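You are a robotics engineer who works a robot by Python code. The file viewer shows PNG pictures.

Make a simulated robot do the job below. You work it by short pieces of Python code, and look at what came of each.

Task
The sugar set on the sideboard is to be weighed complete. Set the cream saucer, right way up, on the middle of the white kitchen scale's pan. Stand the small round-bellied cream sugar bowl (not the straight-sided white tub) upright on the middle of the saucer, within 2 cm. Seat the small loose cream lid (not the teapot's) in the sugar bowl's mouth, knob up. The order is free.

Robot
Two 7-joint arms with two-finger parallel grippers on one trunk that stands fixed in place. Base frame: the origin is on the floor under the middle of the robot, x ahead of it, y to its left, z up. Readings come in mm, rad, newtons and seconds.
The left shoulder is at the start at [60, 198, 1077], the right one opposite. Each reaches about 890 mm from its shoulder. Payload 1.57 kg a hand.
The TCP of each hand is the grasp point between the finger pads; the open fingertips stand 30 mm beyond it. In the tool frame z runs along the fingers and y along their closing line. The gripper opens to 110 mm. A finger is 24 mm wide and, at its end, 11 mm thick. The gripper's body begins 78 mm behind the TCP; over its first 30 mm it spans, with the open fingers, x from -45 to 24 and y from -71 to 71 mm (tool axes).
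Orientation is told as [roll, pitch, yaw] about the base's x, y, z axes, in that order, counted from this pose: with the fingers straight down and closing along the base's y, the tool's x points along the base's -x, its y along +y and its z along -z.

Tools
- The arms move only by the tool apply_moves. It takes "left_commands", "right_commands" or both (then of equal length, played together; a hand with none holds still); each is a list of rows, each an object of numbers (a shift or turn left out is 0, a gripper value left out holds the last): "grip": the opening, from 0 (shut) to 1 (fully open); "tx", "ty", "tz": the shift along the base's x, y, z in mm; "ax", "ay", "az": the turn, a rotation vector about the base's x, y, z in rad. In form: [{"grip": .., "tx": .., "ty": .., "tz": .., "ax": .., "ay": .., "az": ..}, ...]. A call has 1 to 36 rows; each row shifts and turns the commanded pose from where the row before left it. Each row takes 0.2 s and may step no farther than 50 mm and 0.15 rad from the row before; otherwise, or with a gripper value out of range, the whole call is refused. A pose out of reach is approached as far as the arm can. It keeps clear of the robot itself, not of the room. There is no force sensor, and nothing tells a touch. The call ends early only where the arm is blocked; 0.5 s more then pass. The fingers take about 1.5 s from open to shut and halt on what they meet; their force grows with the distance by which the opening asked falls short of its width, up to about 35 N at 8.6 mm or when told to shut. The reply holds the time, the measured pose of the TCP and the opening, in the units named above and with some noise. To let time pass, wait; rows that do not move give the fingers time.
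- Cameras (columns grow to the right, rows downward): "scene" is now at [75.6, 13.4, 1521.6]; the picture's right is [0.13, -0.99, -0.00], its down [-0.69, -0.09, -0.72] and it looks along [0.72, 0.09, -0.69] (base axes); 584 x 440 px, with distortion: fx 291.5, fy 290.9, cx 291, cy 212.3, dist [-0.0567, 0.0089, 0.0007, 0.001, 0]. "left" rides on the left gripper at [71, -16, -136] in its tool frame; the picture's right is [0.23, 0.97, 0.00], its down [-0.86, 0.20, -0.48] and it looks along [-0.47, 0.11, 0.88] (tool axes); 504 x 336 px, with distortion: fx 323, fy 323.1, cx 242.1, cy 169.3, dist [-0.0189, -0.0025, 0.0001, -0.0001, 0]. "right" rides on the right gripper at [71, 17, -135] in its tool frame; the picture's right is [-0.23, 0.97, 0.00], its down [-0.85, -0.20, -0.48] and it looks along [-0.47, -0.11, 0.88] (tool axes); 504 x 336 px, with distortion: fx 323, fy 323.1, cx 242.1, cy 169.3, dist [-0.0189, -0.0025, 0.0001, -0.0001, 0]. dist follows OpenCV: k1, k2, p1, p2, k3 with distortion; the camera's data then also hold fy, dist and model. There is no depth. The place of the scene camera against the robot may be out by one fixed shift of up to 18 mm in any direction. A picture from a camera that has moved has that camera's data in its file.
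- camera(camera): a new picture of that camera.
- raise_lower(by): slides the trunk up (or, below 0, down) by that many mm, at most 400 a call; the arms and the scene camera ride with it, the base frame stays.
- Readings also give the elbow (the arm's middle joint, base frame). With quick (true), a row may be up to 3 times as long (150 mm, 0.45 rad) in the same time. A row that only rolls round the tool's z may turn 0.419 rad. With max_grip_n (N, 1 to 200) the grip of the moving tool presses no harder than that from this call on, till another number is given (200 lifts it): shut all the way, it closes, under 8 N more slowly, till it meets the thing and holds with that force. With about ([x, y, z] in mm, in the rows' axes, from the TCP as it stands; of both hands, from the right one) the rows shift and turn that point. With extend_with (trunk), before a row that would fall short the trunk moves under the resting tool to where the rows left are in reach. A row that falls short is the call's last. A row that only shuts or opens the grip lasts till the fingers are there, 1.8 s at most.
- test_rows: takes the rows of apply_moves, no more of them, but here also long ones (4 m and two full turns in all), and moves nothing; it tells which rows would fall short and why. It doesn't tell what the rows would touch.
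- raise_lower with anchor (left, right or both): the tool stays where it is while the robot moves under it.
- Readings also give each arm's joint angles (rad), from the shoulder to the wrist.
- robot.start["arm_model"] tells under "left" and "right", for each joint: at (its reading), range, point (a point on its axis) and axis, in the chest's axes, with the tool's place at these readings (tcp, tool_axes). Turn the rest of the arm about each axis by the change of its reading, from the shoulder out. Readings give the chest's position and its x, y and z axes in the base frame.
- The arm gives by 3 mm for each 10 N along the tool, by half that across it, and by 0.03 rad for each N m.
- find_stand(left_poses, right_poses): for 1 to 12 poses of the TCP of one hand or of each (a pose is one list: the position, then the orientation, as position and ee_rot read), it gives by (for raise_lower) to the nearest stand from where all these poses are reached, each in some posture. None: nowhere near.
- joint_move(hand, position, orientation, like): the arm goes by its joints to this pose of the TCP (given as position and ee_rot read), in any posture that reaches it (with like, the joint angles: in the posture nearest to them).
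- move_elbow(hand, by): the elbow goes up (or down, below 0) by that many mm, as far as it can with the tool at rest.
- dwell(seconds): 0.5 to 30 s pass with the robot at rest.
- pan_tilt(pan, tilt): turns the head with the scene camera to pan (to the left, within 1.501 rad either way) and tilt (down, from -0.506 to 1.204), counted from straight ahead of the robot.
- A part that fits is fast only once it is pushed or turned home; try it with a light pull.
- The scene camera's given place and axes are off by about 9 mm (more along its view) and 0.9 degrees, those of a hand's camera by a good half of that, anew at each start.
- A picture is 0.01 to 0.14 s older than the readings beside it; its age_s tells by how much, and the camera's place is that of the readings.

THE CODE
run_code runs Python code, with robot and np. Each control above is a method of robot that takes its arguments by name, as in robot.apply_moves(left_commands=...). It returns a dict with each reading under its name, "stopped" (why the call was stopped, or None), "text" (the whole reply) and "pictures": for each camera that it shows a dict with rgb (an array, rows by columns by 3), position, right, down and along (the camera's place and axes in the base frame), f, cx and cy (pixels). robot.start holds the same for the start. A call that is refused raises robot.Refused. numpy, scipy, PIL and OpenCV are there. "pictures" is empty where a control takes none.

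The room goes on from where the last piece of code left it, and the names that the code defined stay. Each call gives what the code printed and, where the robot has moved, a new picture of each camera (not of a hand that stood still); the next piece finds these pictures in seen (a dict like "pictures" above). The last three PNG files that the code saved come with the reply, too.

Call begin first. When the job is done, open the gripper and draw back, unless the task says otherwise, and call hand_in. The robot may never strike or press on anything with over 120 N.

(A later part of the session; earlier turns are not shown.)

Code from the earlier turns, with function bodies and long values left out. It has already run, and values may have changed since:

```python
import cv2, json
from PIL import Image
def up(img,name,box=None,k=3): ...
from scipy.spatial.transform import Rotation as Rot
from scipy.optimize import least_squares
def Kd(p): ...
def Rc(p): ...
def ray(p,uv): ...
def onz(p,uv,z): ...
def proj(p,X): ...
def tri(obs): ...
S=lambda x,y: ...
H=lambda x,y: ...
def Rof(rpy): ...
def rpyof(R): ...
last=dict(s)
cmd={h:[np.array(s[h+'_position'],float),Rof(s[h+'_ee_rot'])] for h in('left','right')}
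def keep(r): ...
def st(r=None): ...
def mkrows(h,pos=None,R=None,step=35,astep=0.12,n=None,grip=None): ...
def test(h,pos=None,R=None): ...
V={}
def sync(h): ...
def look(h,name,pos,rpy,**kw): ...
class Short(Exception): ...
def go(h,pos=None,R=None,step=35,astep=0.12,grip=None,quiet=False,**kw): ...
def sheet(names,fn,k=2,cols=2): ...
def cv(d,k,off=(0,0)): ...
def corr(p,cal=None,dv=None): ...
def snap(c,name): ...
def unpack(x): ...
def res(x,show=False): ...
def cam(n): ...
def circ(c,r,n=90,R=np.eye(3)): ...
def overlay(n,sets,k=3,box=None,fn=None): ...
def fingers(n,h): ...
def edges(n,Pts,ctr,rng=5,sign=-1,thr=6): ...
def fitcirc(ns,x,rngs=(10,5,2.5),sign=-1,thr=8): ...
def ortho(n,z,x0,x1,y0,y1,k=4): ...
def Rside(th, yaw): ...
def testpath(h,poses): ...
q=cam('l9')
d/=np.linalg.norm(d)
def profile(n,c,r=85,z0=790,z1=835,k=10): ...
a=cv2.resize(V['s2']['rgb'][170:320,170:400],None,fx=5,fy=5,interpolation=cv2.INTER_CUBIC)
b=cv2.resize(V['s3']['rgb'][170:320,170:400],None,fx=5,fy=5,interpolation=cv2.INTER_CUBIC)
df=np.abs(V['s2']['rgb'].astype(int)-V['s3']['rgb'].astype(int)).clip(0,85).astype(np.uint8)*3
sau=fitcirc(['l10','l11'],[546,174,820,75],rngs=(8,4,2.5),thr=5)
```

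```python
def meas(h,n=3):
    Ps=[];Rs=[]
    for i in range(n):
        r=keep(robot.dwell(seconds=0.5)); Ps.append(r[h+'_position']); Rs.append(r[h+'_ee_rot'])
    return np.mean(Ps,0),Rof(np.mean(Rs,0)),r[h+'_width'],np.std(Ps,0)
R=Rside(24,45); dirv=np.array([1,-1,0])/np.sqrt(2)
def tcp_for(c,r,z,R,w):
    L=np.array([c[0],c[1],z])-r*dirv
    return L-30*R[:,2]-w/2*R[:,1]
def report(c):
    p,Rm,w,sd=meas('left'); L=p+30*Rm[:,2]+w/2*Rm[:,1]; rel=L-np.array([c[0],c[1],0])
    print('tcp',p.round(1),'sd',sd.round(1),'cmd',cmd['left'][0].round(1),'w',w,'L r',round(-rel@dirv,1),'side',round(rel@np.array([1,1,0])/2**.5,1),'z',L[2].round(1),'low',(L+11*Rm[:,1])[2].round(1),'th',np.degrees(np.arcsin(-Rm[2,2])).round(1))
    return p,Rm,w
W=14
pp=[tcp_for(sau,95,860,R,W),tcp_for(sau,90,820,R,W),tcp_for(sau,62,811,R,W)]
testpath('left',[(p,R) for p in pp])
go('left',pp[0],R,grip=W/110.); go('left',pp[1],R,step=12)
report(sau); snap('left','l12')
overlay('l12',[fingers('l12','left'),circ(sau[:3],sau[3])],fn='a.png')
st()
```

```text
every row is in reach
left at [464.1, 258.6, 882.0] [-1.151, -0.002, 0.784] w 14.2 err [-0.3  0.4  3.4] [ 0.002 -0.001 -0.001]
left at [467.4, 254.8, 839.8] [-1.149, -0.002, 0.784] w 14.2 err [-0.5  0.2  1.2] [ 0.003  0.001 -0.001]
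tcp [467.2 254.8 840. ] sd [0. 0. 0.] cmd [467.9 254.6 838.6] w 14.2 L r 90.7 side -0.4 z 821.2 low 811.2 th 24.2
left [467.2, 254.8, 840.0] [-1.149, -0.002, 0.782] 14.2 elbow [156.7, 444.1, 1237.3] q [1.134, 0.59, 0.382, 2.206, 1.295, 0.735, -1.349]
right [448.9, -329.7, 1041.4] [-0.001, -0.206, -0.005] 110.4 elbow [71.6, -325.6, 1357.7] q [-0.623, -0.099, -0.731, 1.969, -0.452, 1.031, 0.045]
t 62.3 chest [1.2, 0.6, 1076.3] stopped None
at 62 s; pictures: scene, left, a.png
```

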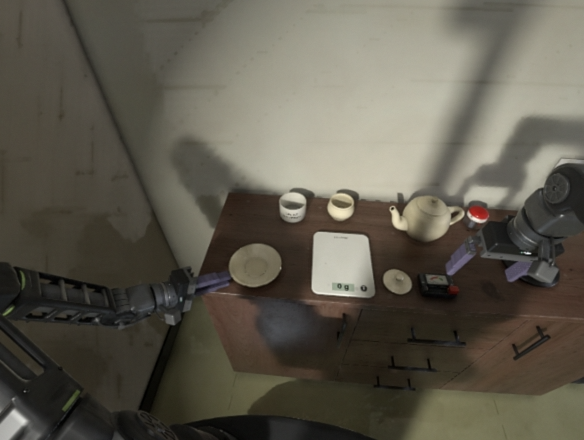

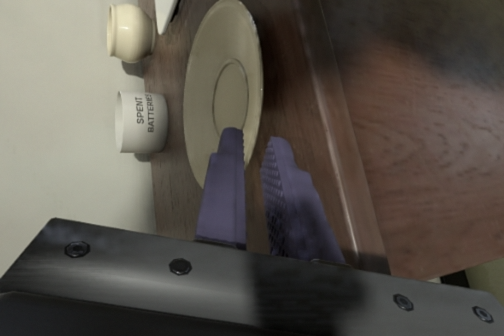

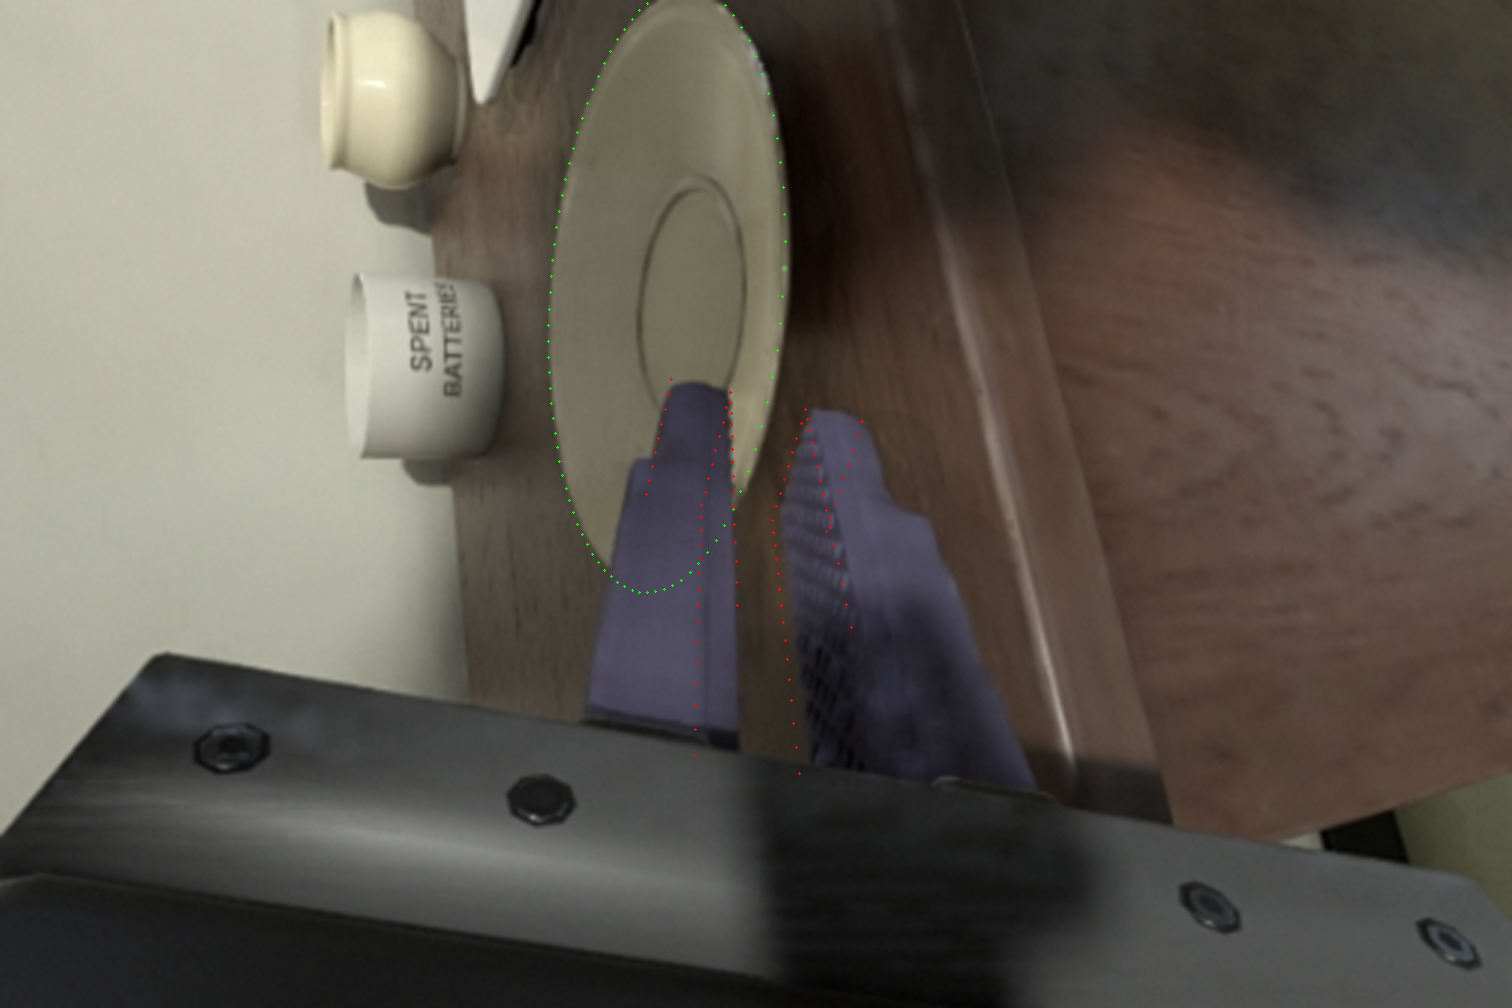

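```python
for dz in (-5,-2,-2):
    go('left',cmd['left'][0]+[0,0,dz],step=3); report(sau)
go('left',cmd['left'][0]+9*dirv,step=3); report(sau)
snap('left','l13')
overlay('l13',[fingers('l13','left'),circ(sau[:3],sau[3])],k=6,box=(170,60,350,240),fn='a.png')
fitcirc(['l12','l13','l11','l10'],sau,rngs=(3,2.5),thr=5)
```

```text
left at [466.6, 254.0, 836.6] [-1.149, -0.002, 0.782] w 14.2 err [-1.3 -0.6  3. ] [ 0.003  0.001 -0.003]
tcp [466.6 254.  836.8] sd [0. 0. 0.] cmd [467.9 254.6 833.6] w 14.2 L r 90.6 side -1.4 z 818.0 low 808.0 th 24.2
left at [468.1, 254.1, 833.1] [-1.149, -0.002, 0.782] w 14.2 err [ 0.2 -0.5  1.5] [ 0.003  0.001 -0.003]
tcp [468.1 254.1 833.1] sd [0. 0. 0.] cmd [467.9 254.6 831.6] w 14.2 L r 89.6 side -0.3 z 814.4 low 804.3 th 24.2
left at [466.5, 255.2, 832.1] [-1.149, -0.002, 0.782] w 14.2 err [-1.4  0.6  2.5] [ 0.003  0.001 -0.003]
tcp [466.5 255.3 832.2] sd [0. 0. 0.] cmd [467.9 254.6 829.6] w 14.2 L r 91.5 side -0.6 z 813.5 low 803.4 th 24.2
left at [473.6, 248.8, 831.0] [-1.149, -0.002, 0.782] w 14.2 err [-0.7  0.5  1.4] [ 0.003  0.001 -0.003]
tcp [473.5 249.  831. ] sd [0. 0. 0.] cmd [474.3 248.3 829.6] w 14.2 L r 82.2 side -0.1 z 812.2 low 802.2 th 24.2
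[549.1 173.6 819.5  75.6] {'l12': (65, np.float64(0.79)), 'l13': (62, np.float64(1.02)), 'l11': (69, np.float64(0.31)), 'l10': (63, np.float64(0.58))}
at 71 s; pictures: scene, left, a.png
```

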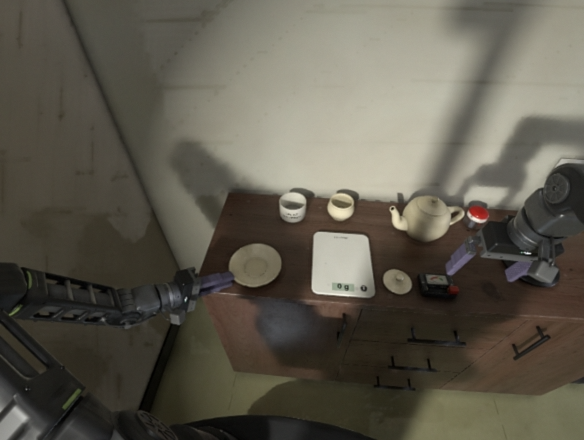

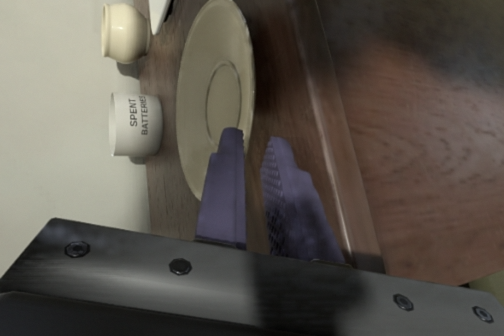

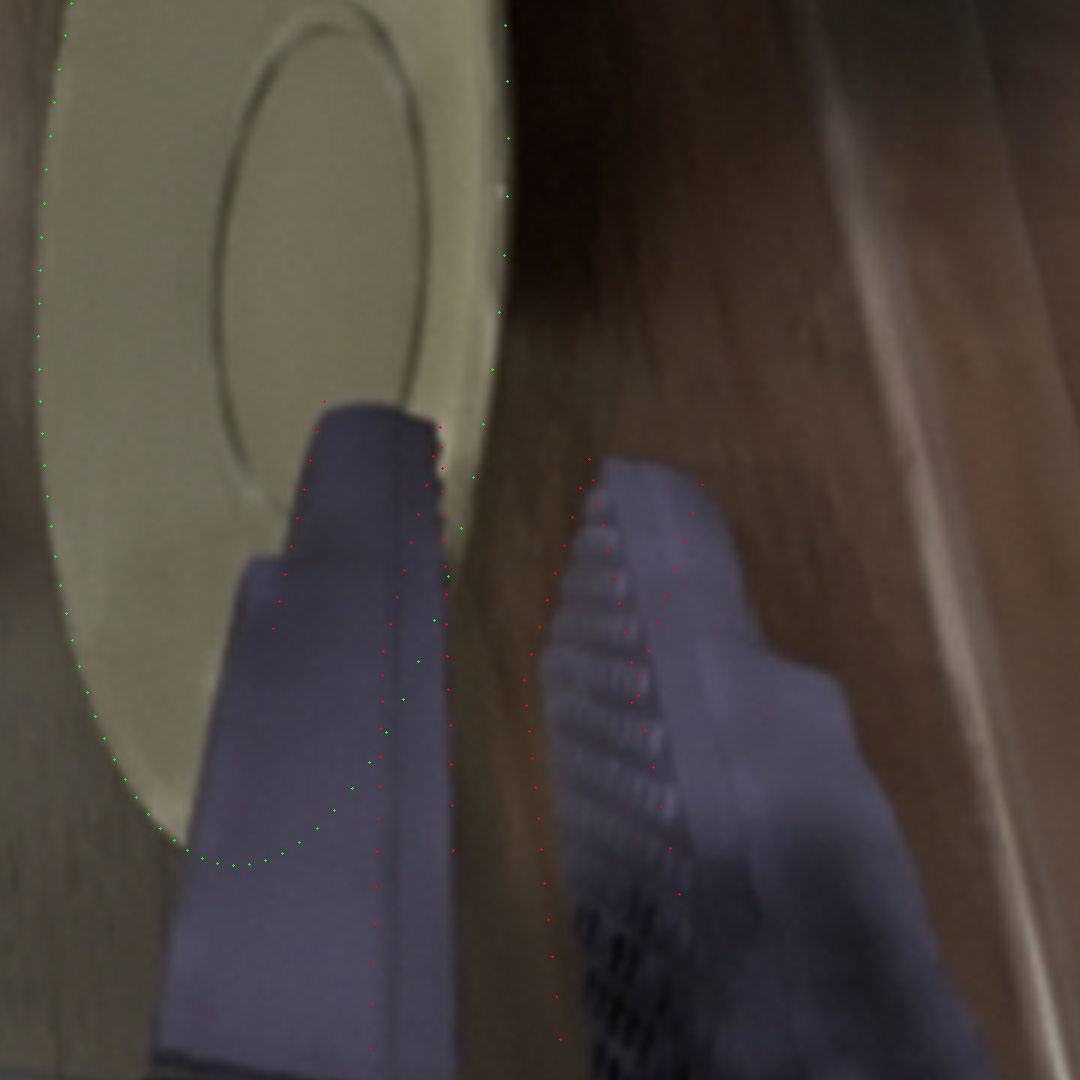

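```python
def fitxy(n,c,thr=4):
    x=np.array(c,float)
    for rg in (5,2.5):
        e=edges(n,circ(x[:3],x[3]),x[:3],rg,-1,thr); q=cam(n); Pp=onz(q,e,x[2])
        x[:2]=least_squares(lambda y:np.linalg.norm(Pp[:,:2]-y,axis=1)-x[3],x[:2],loss='cauchy',f_scale=.7).x
    return x.round(1)
snap('scene','s5'); print(fitxy('s5',sau))
go('left',cmd['left'][0]+[0,0,-1],step=3)
for d in (11,4,4):
    go('left',cmd['left'][0]+d*dirv,step=3); report(sau); snap('scene','s6'); print(fitxy('s6',sau))
snap('left','l14')
overlay('l14',[fingers('l14','left'),circ(sau[:3],sau[3])],k=6,box=(170,60,350,240),fn='a.png')
up(V['s6']['rgb'],'b.png',(170,220,300,320),8)
```

```text
[549.5 176.5 819.7  75.5]
left at [474.3, 247.3, 828.0] [-1.149, -0.002, 0.782] w 14.2 err [ 0.  -1.  -0.6] [ 0.003  0.001 -0.003]
left at [481.2, 241.1, 829.6] [-1.149, -0.002, 0.782] w 14.2 err [-0.8  0.6  1. ] [ 0.003  0.001 -0.003]
tcp [481.  241.1 829.7] sd [0. 0. 0.] cmd [482.  240.5 828.6] w 14.2 L r 71.3 side -0.3 z 810.9 low 800.9 th 24.2
[549.5 176.5 819.7  75.5]
left at [483.4, 237.7, 830.5] [-1.149, -0.002, 0.782] w 14.2 err [-1.5  0.   1.9] [ 0.003  0.001 -0.003]
tcp [483.4 237.9 830.4] sd [0. 0. 0.] cmd [484.9 237.7 828.6] w 14.2 L r 67.3 side -0.9 z 811.6 low 801.6 th 24.2
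[549.5 176.6 819.7  75.5]
left at [486.9, 235.3, 829.9] [-1.149, -0.002, 0.782] w 14.2 err [-0.8  0.5  1.3] [ 0.003  0.001 -0.003]
tcp [486.9 235.4 829.9] sd [0. 0. 0.] cmd [487.7 234.8 828.6] w 14.2 L r 63.0 side -0.2 z 811.1 low 801.1 th 24.2
[549.6 176.6 819.7  75.5]
at 79 s; pictures: scene, left, a.png, b.png
```

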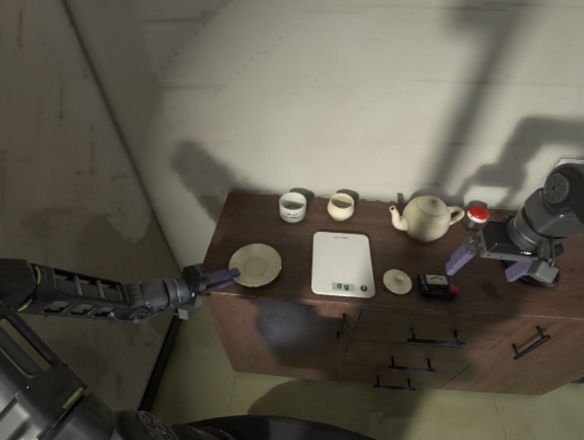

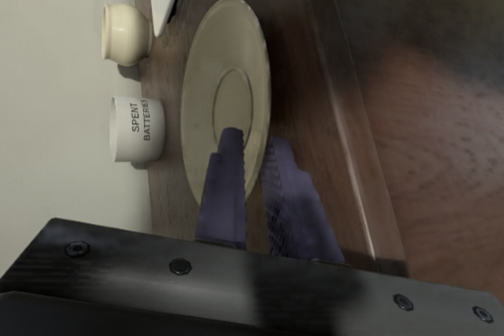

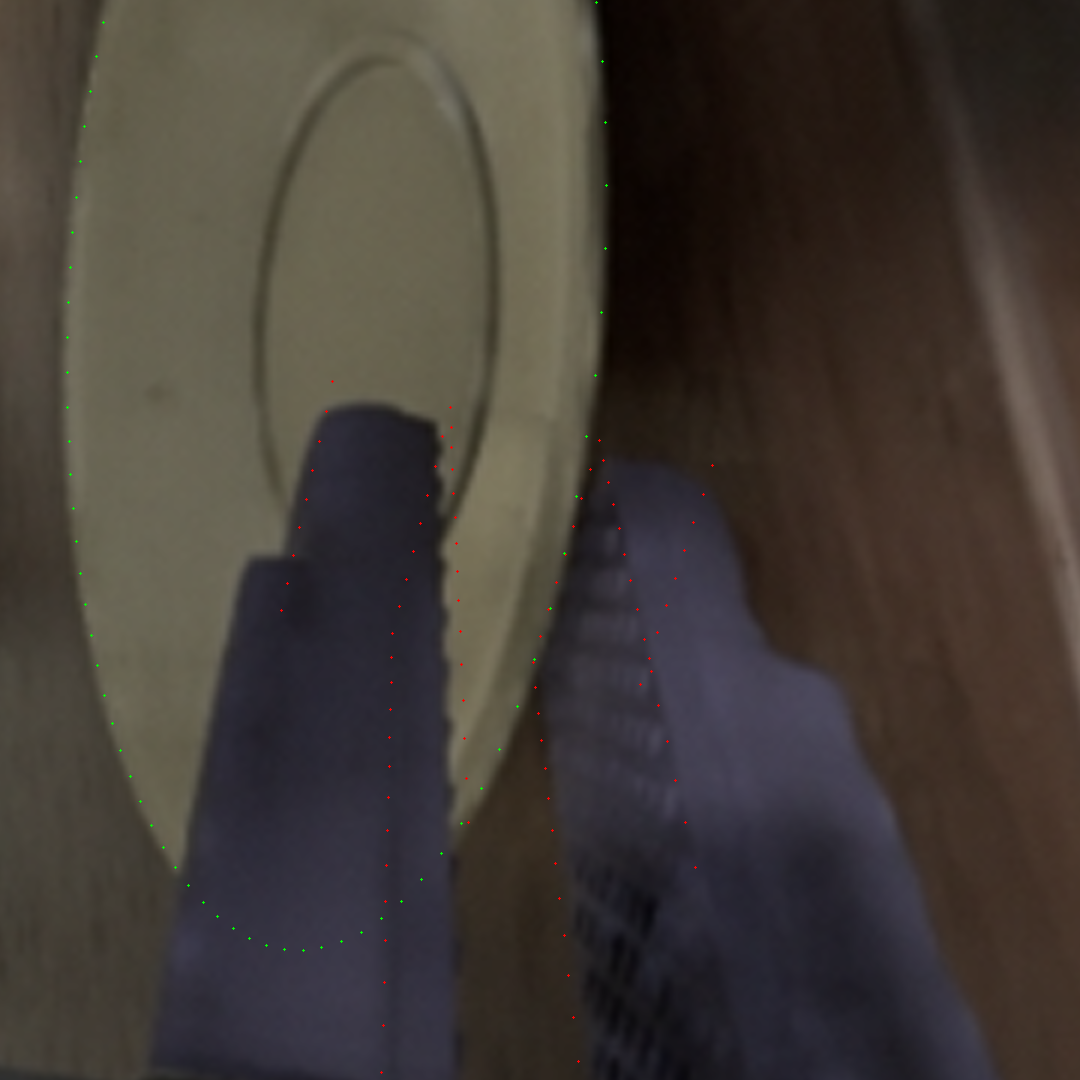

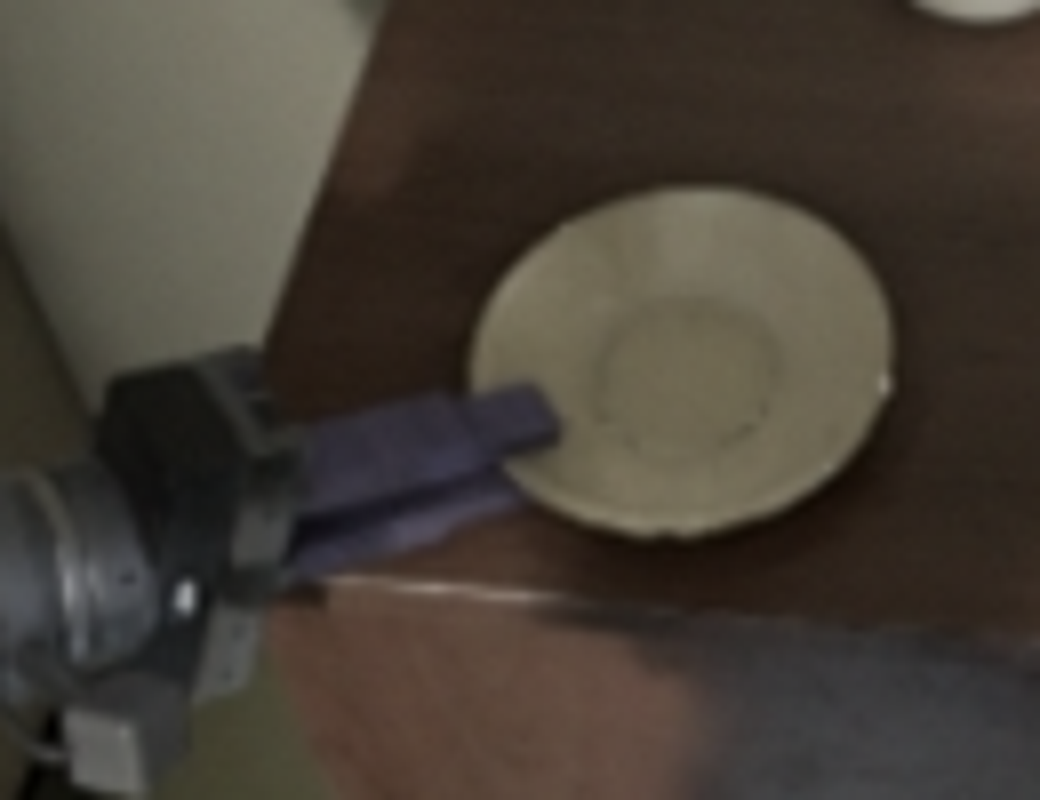

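```python
go('left',cmd['left'][0]+2*dirv,step=2); report(sau); snap('scene','s6'); print(fitxy('s6',sau))
r=keep(robot.apply_moves(left_commands=[dict(grip=0.09),dict(grip=0.06),dict(grip=0.03),dict(grip=0.0),dict(),dict()]))
print(r['left_width']); report(sau); snap('left','l15')
go('left',cmd['left'][0]+[0,0,20],step=4); report(sau); snap('left','l16'); snap('scene','s7')
a=overlay('l15',[circ(sau[:3],sau[3])],k=4,box=(140,0,360,250)); b=overlay('l16',[circ(sau[:3]+[0,0,20],sau[3])],k=4,box=(140,0,360,250))
Image.fromarray(np.hstack([a,b])).save('a.png')
up(V['s7']['rgb'],'b.png',(170,220,300,320),8)
```

```text
left at [488.6, 234.1, 830.3] [-1.15, -0.002, 0.783] w 14.2 err [-0.5  0.7  1.7] [ 0.003 -0.    -0.002]
tcp [488.5 233.9 830.4] sd [0. 0. 0.] cmd [489.1 233.4 828.6] w 14.2 L r 60.9 side -0.2 z 811.6 low 801.6 th 24.2
[549.6 176.5 819.7  75.5]
1.4
tcp [487.5 233.9 829.6] sd [0. 0. 0.] cmd [489.1 233.4 828.6] w 1.4 L r 59.0 side -0.8 z 816.5 low 806.5 th 24.5
left at [487.6, 233.9, 850.7] [-1.152, 0.002, 0.784] w 1.5 err [-1.5  0.5  2.1] [-0.001  0.001 -0.001]
tcp [487.5 234.3 850.2] sd [0. 0. 0.] cmd [489.1 233.4 848.6] w 1.5 L r 59.2 side -0.6 z 837.3 low 827.3 th 24.0
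at 87 s; pictures: scene, left, a.png, b.png
```

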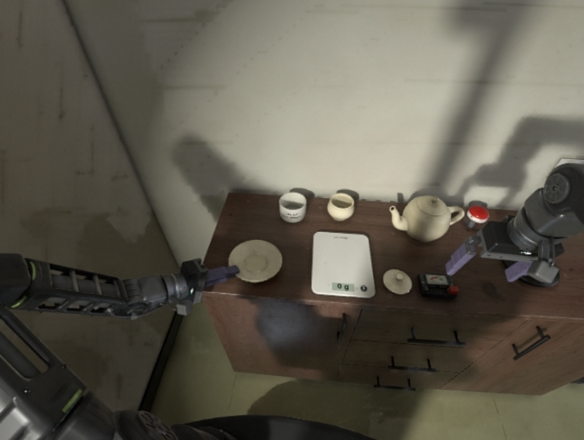

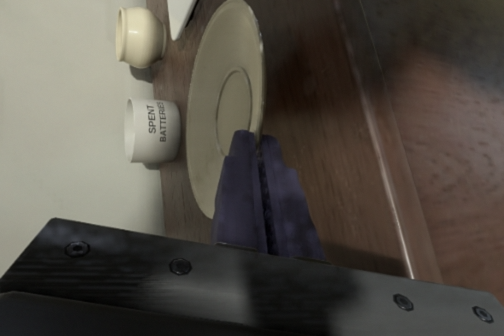

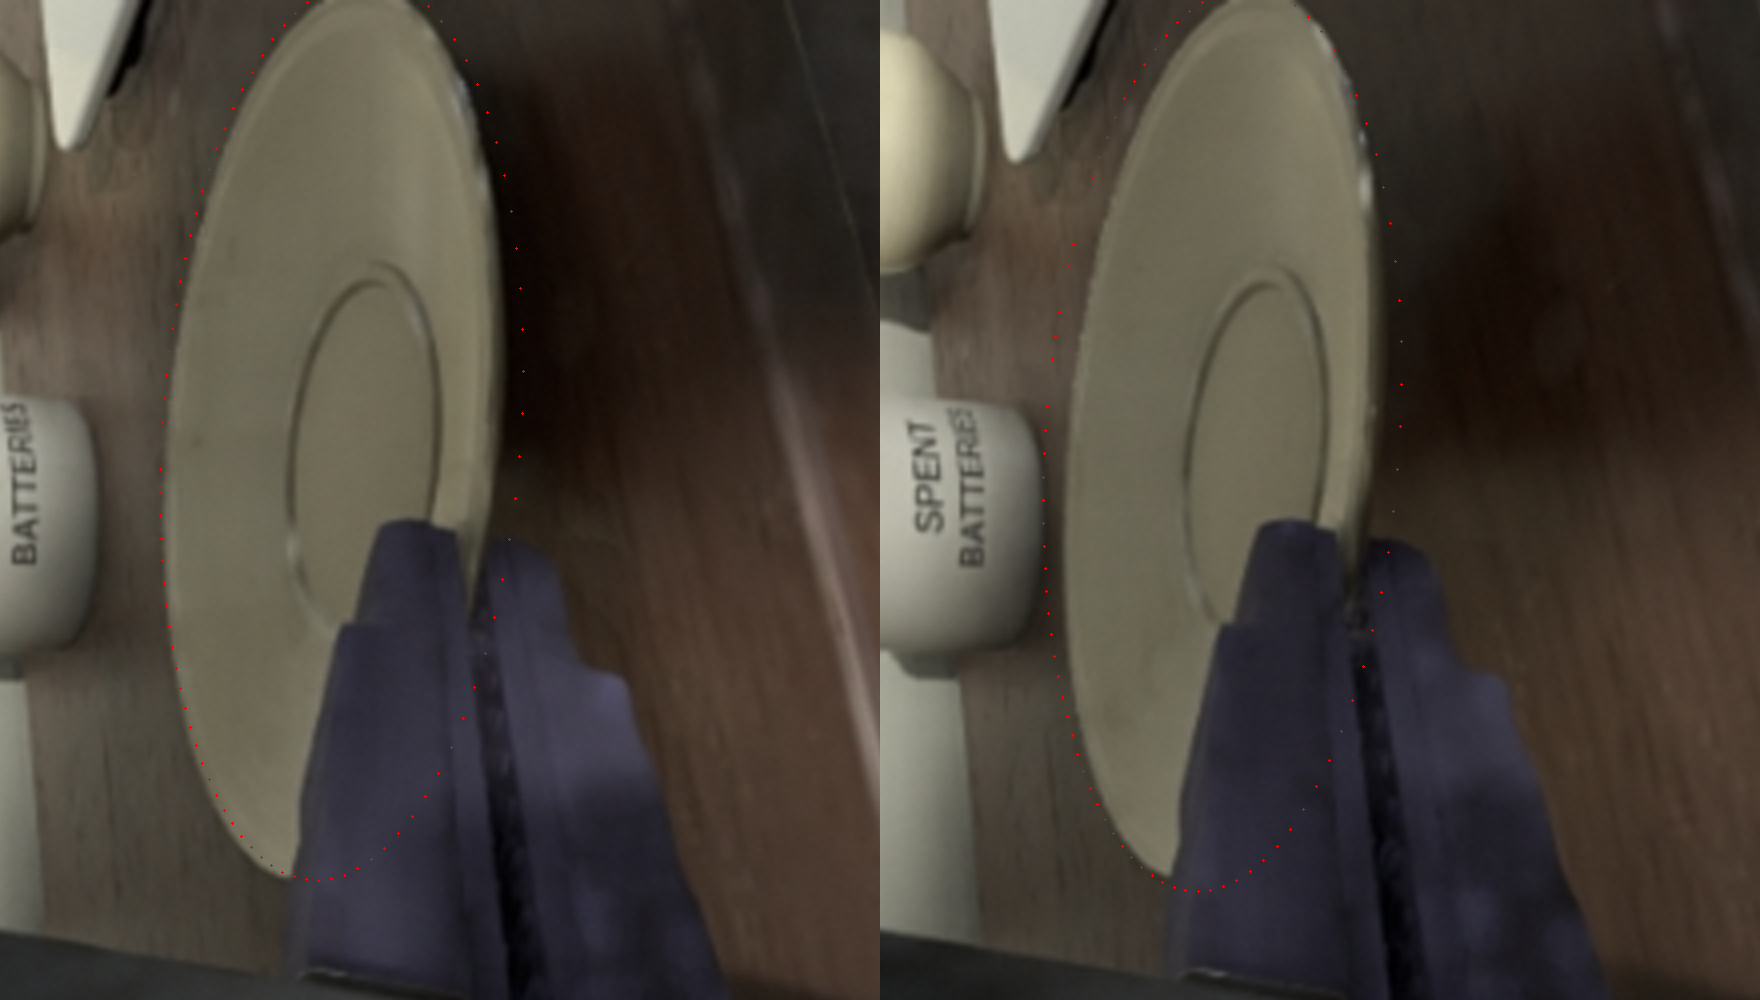

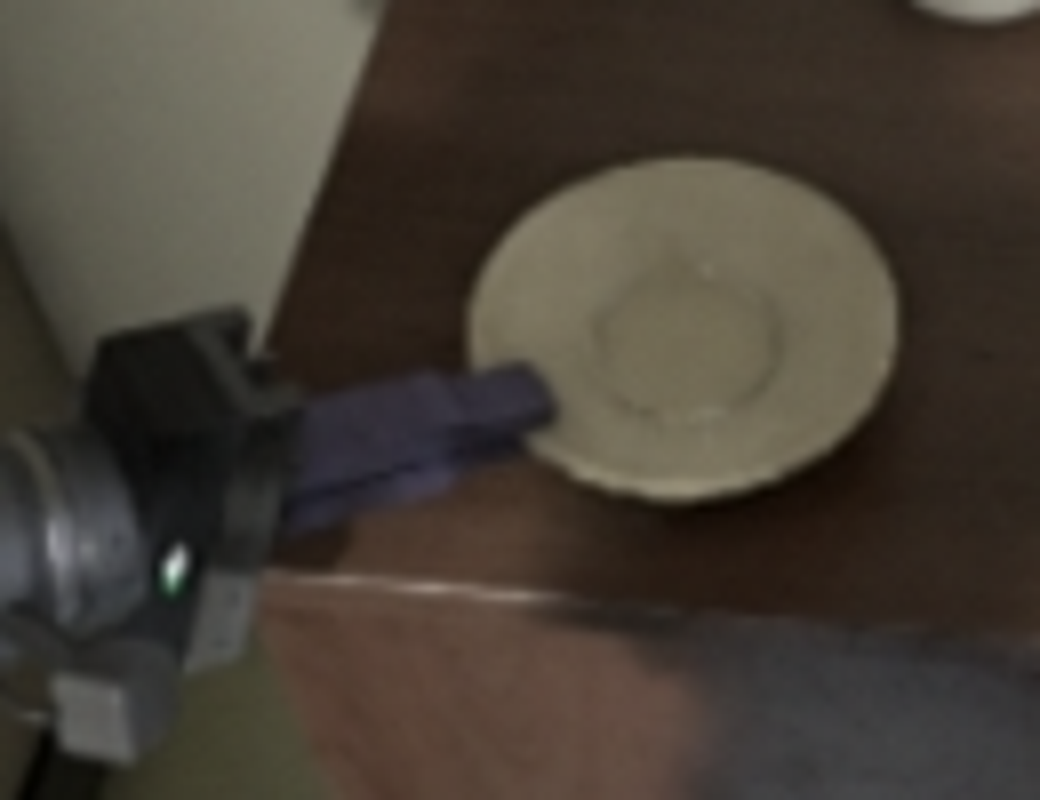

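```python
def Rt(a,b): return Rot.from_rotvec([a,b,0]).as_matrix()
def fit5(ns,x,r,rngs=(8,4,2.5),thr=4,mask=None):
    x=np.array(x,float)
    for rg in rngs:
        E={n:edges(n,circ(x[:3],r,120,Rt(*x[3:])),x[:3],rg,-1,thr) for n in ns}
        Q={n:cam(n) for n in E}
        def f(x,per=False):
            o=[]
            for n in E:
                uv=proj(Q[n],circ(x[:3],r,360,Rt(*x[3:]))); e=E[n]
                j=np.argmin(((e[:,None]-uv[None])**2).sum(2),1); t=uv[(j+1)%360]-uv[j-1]; t/=np.linalg.norm(t,axis=1,keepdims=True)
                dd=e-uv[j]; o.append((dd[:,0]*t[:,1]-dd[:,1]*t[:,0])*(1 if Q[n]['cam']!='scene' else 0.4))
            return o if per else np.concatenate(o)
        x=least_squares(f,x,loss='cauchy',f_scale=0.5,x_scale=[1,1,1,.01,.01]).x
    nrm=Rt(*x[3:])[:,2]
    print(x[:3].round(1),'tilt fwd/side deg',np.degrees(nrm@dirv).round(1),np.degrees(nrm@np.array([1,1,0])/2**.5).round(1),{n:(len(e),np.median(np.abs(e)).round(2)) for n,e in zip(E,f(x,True))})
    return x
fit5(['l14'],[*sau[:3],0,0],75.3)
fit5(['l15'],[*sau[:3],0,0],75.3)
x16=fit5(['l16'],[sau[0],sau[1],838,0.04,0.04],75.3)
fit5(['l16','s7'],x16,75.3)
keep(robot.dwell(seconds=2)); snap('left','l17'); x17=fit5(['l17'],x16,75.3)
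overlay('l17',[circ(x17[:3],75.3,90,Rt(*x17[3:]))],k=4,box=(140,0,360,250),fn='a.png');
```

```text
[550.  174.5 819.7] tilt fwd/side deg -0.5 0.1 {'l14': (88, np.float64(0.04))}
[550.5 173.2 820.1] tilt fwd/side deg 1.9 -0.5 {'l15': (87, np.float64(0.03))}
[550.4 171.1 837.9] tilt fwd/side deg 3.7 -0.6 {'l16': (82, np.float64(0.06))}
[550.2 171.7 837.9] tilt fwd/side deg 3.6 -0.4 {'l16': (82, np.float64(0.12)), 's7': (116, np.float64(0.3))}
[550.4 171.2 837.8] tilt fwd/side deg 3.7 -0.5 {'l17': (83, np.float64(0.07))}
at 89 s; pictures: scene, a.png
```

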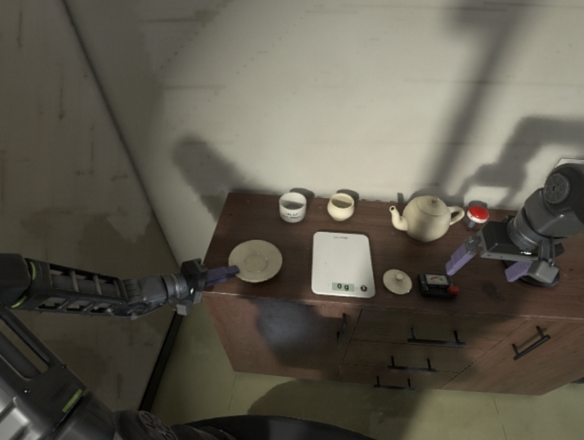

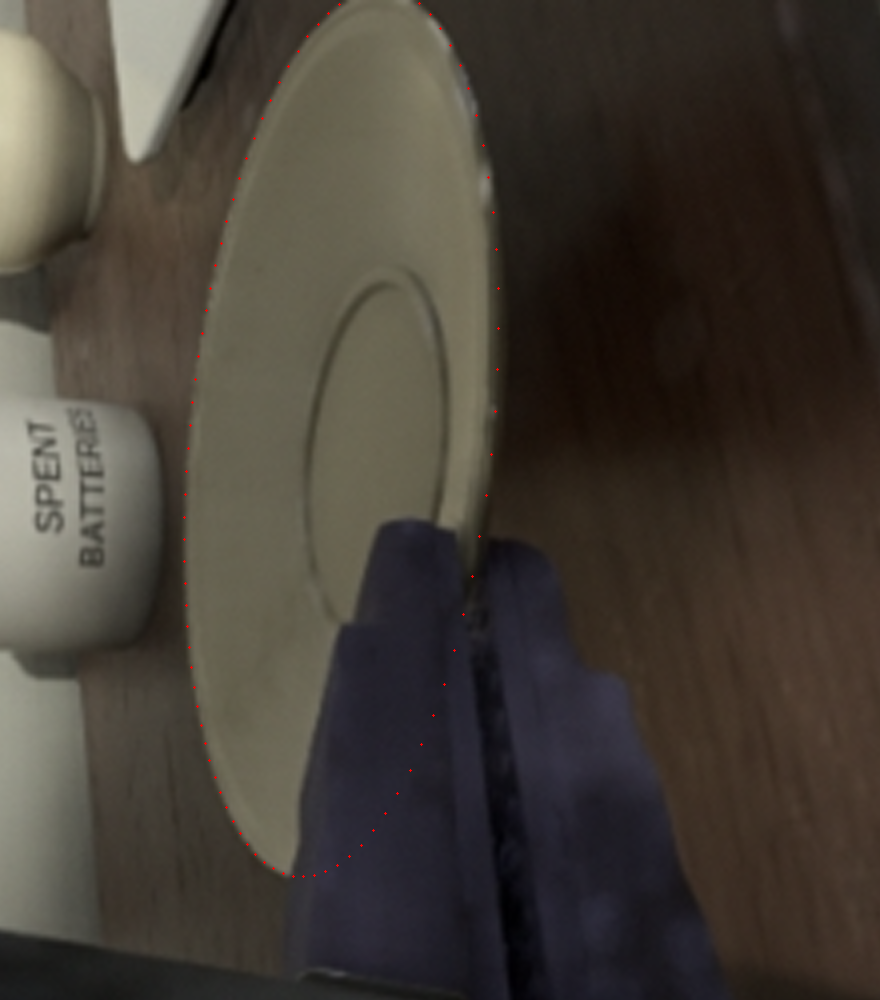

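```python
tgt=np.array([598,-72.]); off=np.array([489.1-549,233.4-173.6])
pl=np.array([*(tgt+off),846.8])
testpath('left',[(np.array([489.1,233.4,885]),R),(np.array([*pl[:2],885]),R),(pl,R),(pl-40*dirv+[0,0,5],R)])
go('left',[489.1,233.4,885],step=8)
go('left',[*pl[:2],885],step=14)
go('left',[*pl[:2],862],step=6)
report(tgt); snap('left','l18'); snap('scene','s8')
x18=fit5(['l18'],[tgt[0]+1.5,tgt[1]-2,851,x17[3],x17[4]],75.3,rngs=(4,2.5))
overlay('l18',[circ(x18[:3],75.3,90,Rt(*x18[3:]))],k=3,fn='a.png');
up(V['s8']['rgb'],'b.png',(230,190,430,330),6)
st()
```

```text
every row is in reach
left at [488.2, 232.1, 885.8] [-1.15, 0.004, 0.784] w 1.5 err [-0.9 -1.3  0.8] [-0.001  0.004 -0.001]
left at [536.4, -10.5, 885.0] [-1.15, 0.002, 0.784] w 1.5 err [-1.7  1.7  0. ] [-0.     0.003 -0.001]
left at [535.6, -11.3, 862.8] [-1.15, 0.002, 0.784] w 1.5 err [-2.5  0.9  0.8] [-0.     0.003 -0.001]
tcp [535.5 -11.7 862.4] sd [0. 0. 0.] cmd [538.1 -12.2 862. ] w 1.5 L r 59.7 side -1.6 z 849.5 low 839.5 th 24.1
[599.3 -73.3 850.3] tilt fwd/side deg 3.8 -0.5 {'l18': (89, np.float64(0.04))}
left [535.5, -11.7, 862.5] [-1.152, 0.002, 0.784] 1.5 elbow [290.3, 344.1, 1220.8] q [0.419, 0.82, 0.45, 2.255, 2.588, 0.632, -2.147]
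right [449.0, -330.4, 1041.2] [0.0, -0.205, -0.004] 110.4 elbow [69.5, -325.9, 1358.7] q [-0.623, -0.103, -0.73, 1.97, -0.454, 1.035, 0.047]
t 97.5 chest [1.1, -0.6, 1075.1] stopped None
at 98 s; pictures: scene, left, a.png, b.png
```

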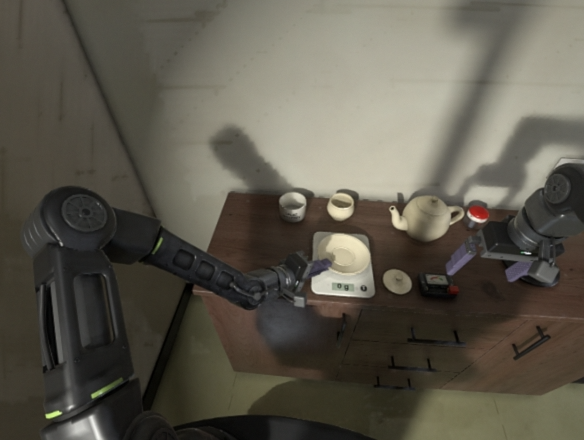

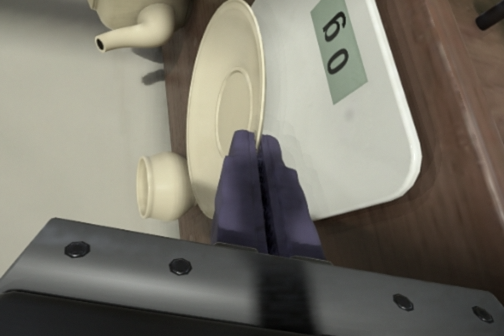

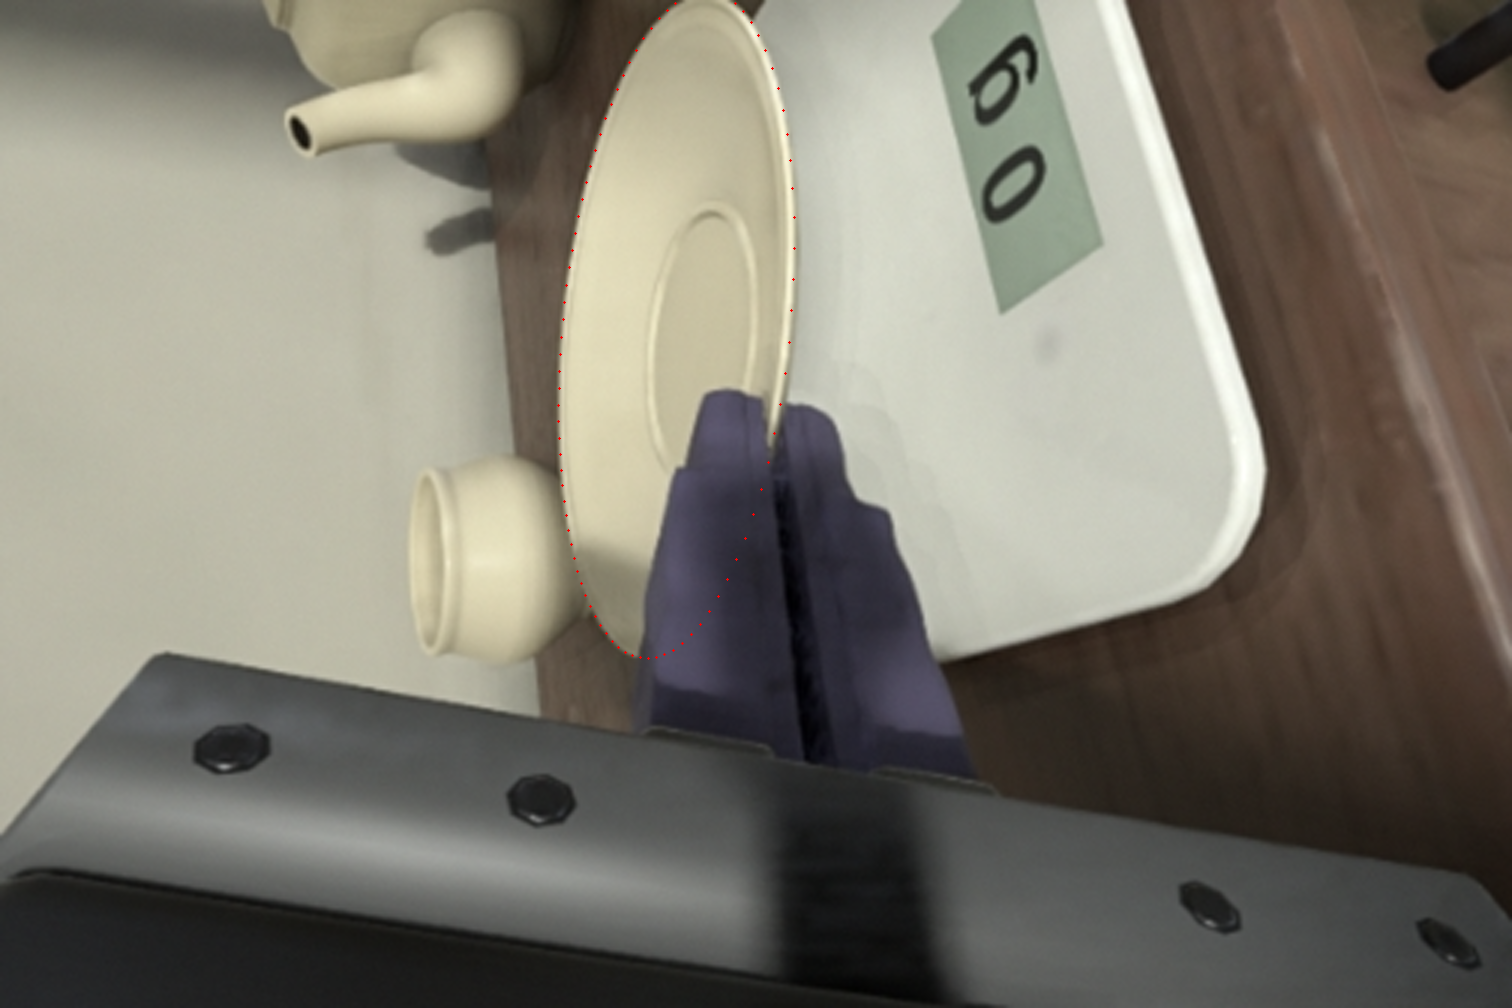

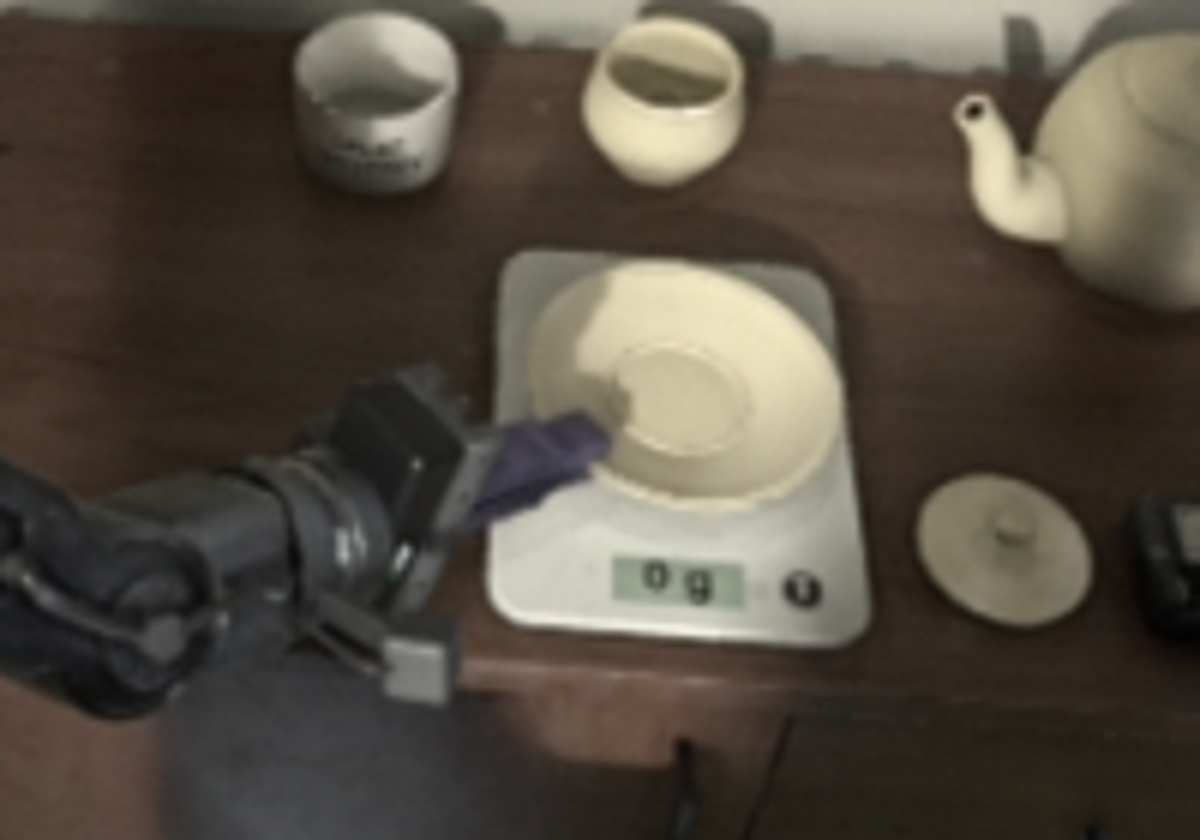

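```python
def disp(n):
    im=ortho(n,818,490,528,-145,-35,k=4); return im
ims=[]
for z in (854,851.5,849.5,848):
    go('left',[*pl[:2],z],step=3); keep(robot.dwell(seconds=0.7)); snap('left','l19'); ims.append(disp('l19'))
    fit5(['l19'],[x18[0],x18[1],x18[2]-(862-z),x18[3],x18[4]],75.3,rngs=(4,2.5))
report(tgt)
Image.fromarray(np.vstack(ims)).save('a.png')
```

```text
left at [537.9, -11.0, 854.5] [-1.151, 0.001, 0.786] w 1.5 err [-0.2  1.2  0.5] [-0.     0.001  0.001]
[601.7 -74.1 843.3] tilt fwd/side deg 3.7 -0.6 {'l19': (85, np.float64(0.04))}
left at [536.2, -10.8, 852.9] [-1.151, 0.004, 0.785] w 1.5 err [-1.9  1.4  1.4] [-0.002  0.003 -0.   ]
[600.5 -73.7 841.4] tilt fwd/side deg 3.6 -0.6 {'l19': (84, np.float64(0.04))}
left at [536.3, -10.4, 851.6] [-1.151, 0.004, 0.785] w 1.5 err [-1.8  1.8  2.1] [-0.002  0.003 -0.   ]
[598.9 -73.1 839.9] tilt fwd/side deg 3.5 -0.5 {'l19': (84, np.float64(0.02))}
left at [536.7, -9.5, 850.8] [-1.157, 0.003, 0.783] w 1.5 err [-1.4  2.7  2.8] [-0.006 -0.001 -0.002]
[599.4 -72.1 838.2] tilt fwd/side deg 2.4 -0.4 {'l19': (86, np.float64(0.04))}
tcp [536.6  -9.3 850.5] sd [0. 0. 0.] cmd [538.1 -12.2 848. ] w 1.4 L r 60.6 side 0.8 z 837.7 low 827.7 th 23.8
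at 104 s; pictures: scene, left, a.png
```

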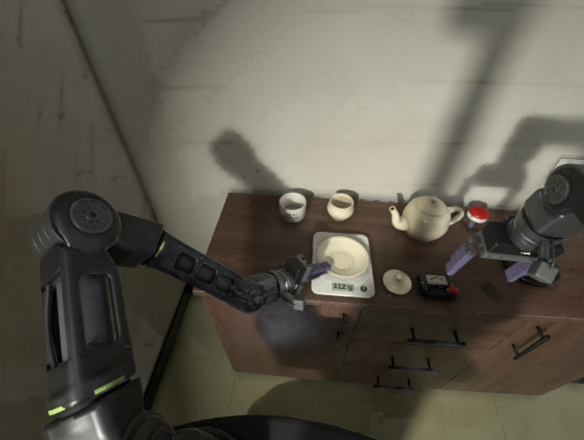

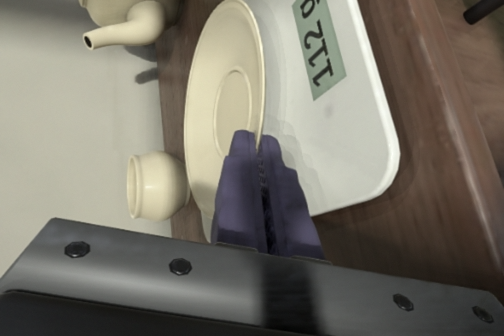

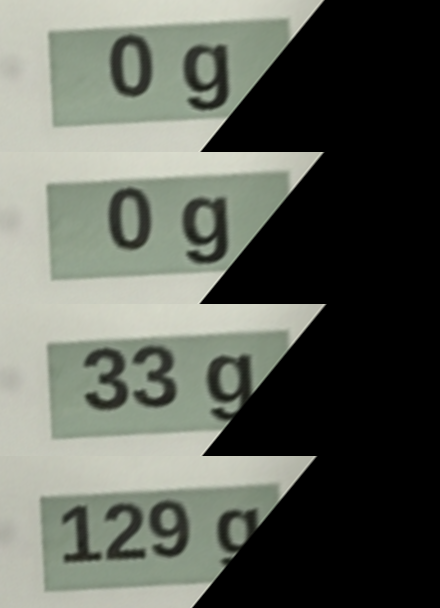

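```python
ims=[]
go('left',cmd['left'][0]+[0,0,-0.7],step=3)
for g in (0.05,0.09,0.125,0.155):
    r=keep(robot.apply_moves(left_commands=[dict(grip=g),dict()])); keep(robot.dwell(seconds=0.7)); snap('left','l19'); ims.append(disp('l19'))
    print(r['left_width']); fit5(['l19'],[598.5,-72,838,0.01,0.01],75.3,rngs=(5,2.5))
report(tgt); snap('left','l19'); ims.append(disp('l19'))
Image.fromarray(np.vstack(ims)).save('a.png')
up(V['l19']['rgb'],'b.png',(140,0,420,250),4)
```

```text
left at [536.6, -9.4, 850.5] [-1.155, 0.003, 0.783] w 1.4 err [-1.5  2.8  3.2] [-0.004 -0.    -0.002]
5.6
[600.6 -74.1 838.2] tilt fwd/side deg 0.7 -0.3 {'l19': (83, np.float64(0.03))}
10.6
[601.  -74.7 837. ] tilt fwd/side deg -0.7 -0.1 {'l19': (87, np.float64(0.06))}
13.2
[601.9 -74.1 838.1] tilt fwd/side deg -0.5 -0.3 {'l19': (87, np.float64(0.07))}
17.6
[602.  -73.9 838. ] tilt fwd/side deg -0.6 -0.2 {'l19': (89, np.float64(0.07))}
tcp [537.7 -12.1 848.5] sd [0. 0. 0.] cmd [538.1 -12.2 847.3] w 17.6 L r 61.2 side -0.4 z 828.2 low 818.2 th 24.2
at 113 s; pictures: scene, left, a.png, b.png
```

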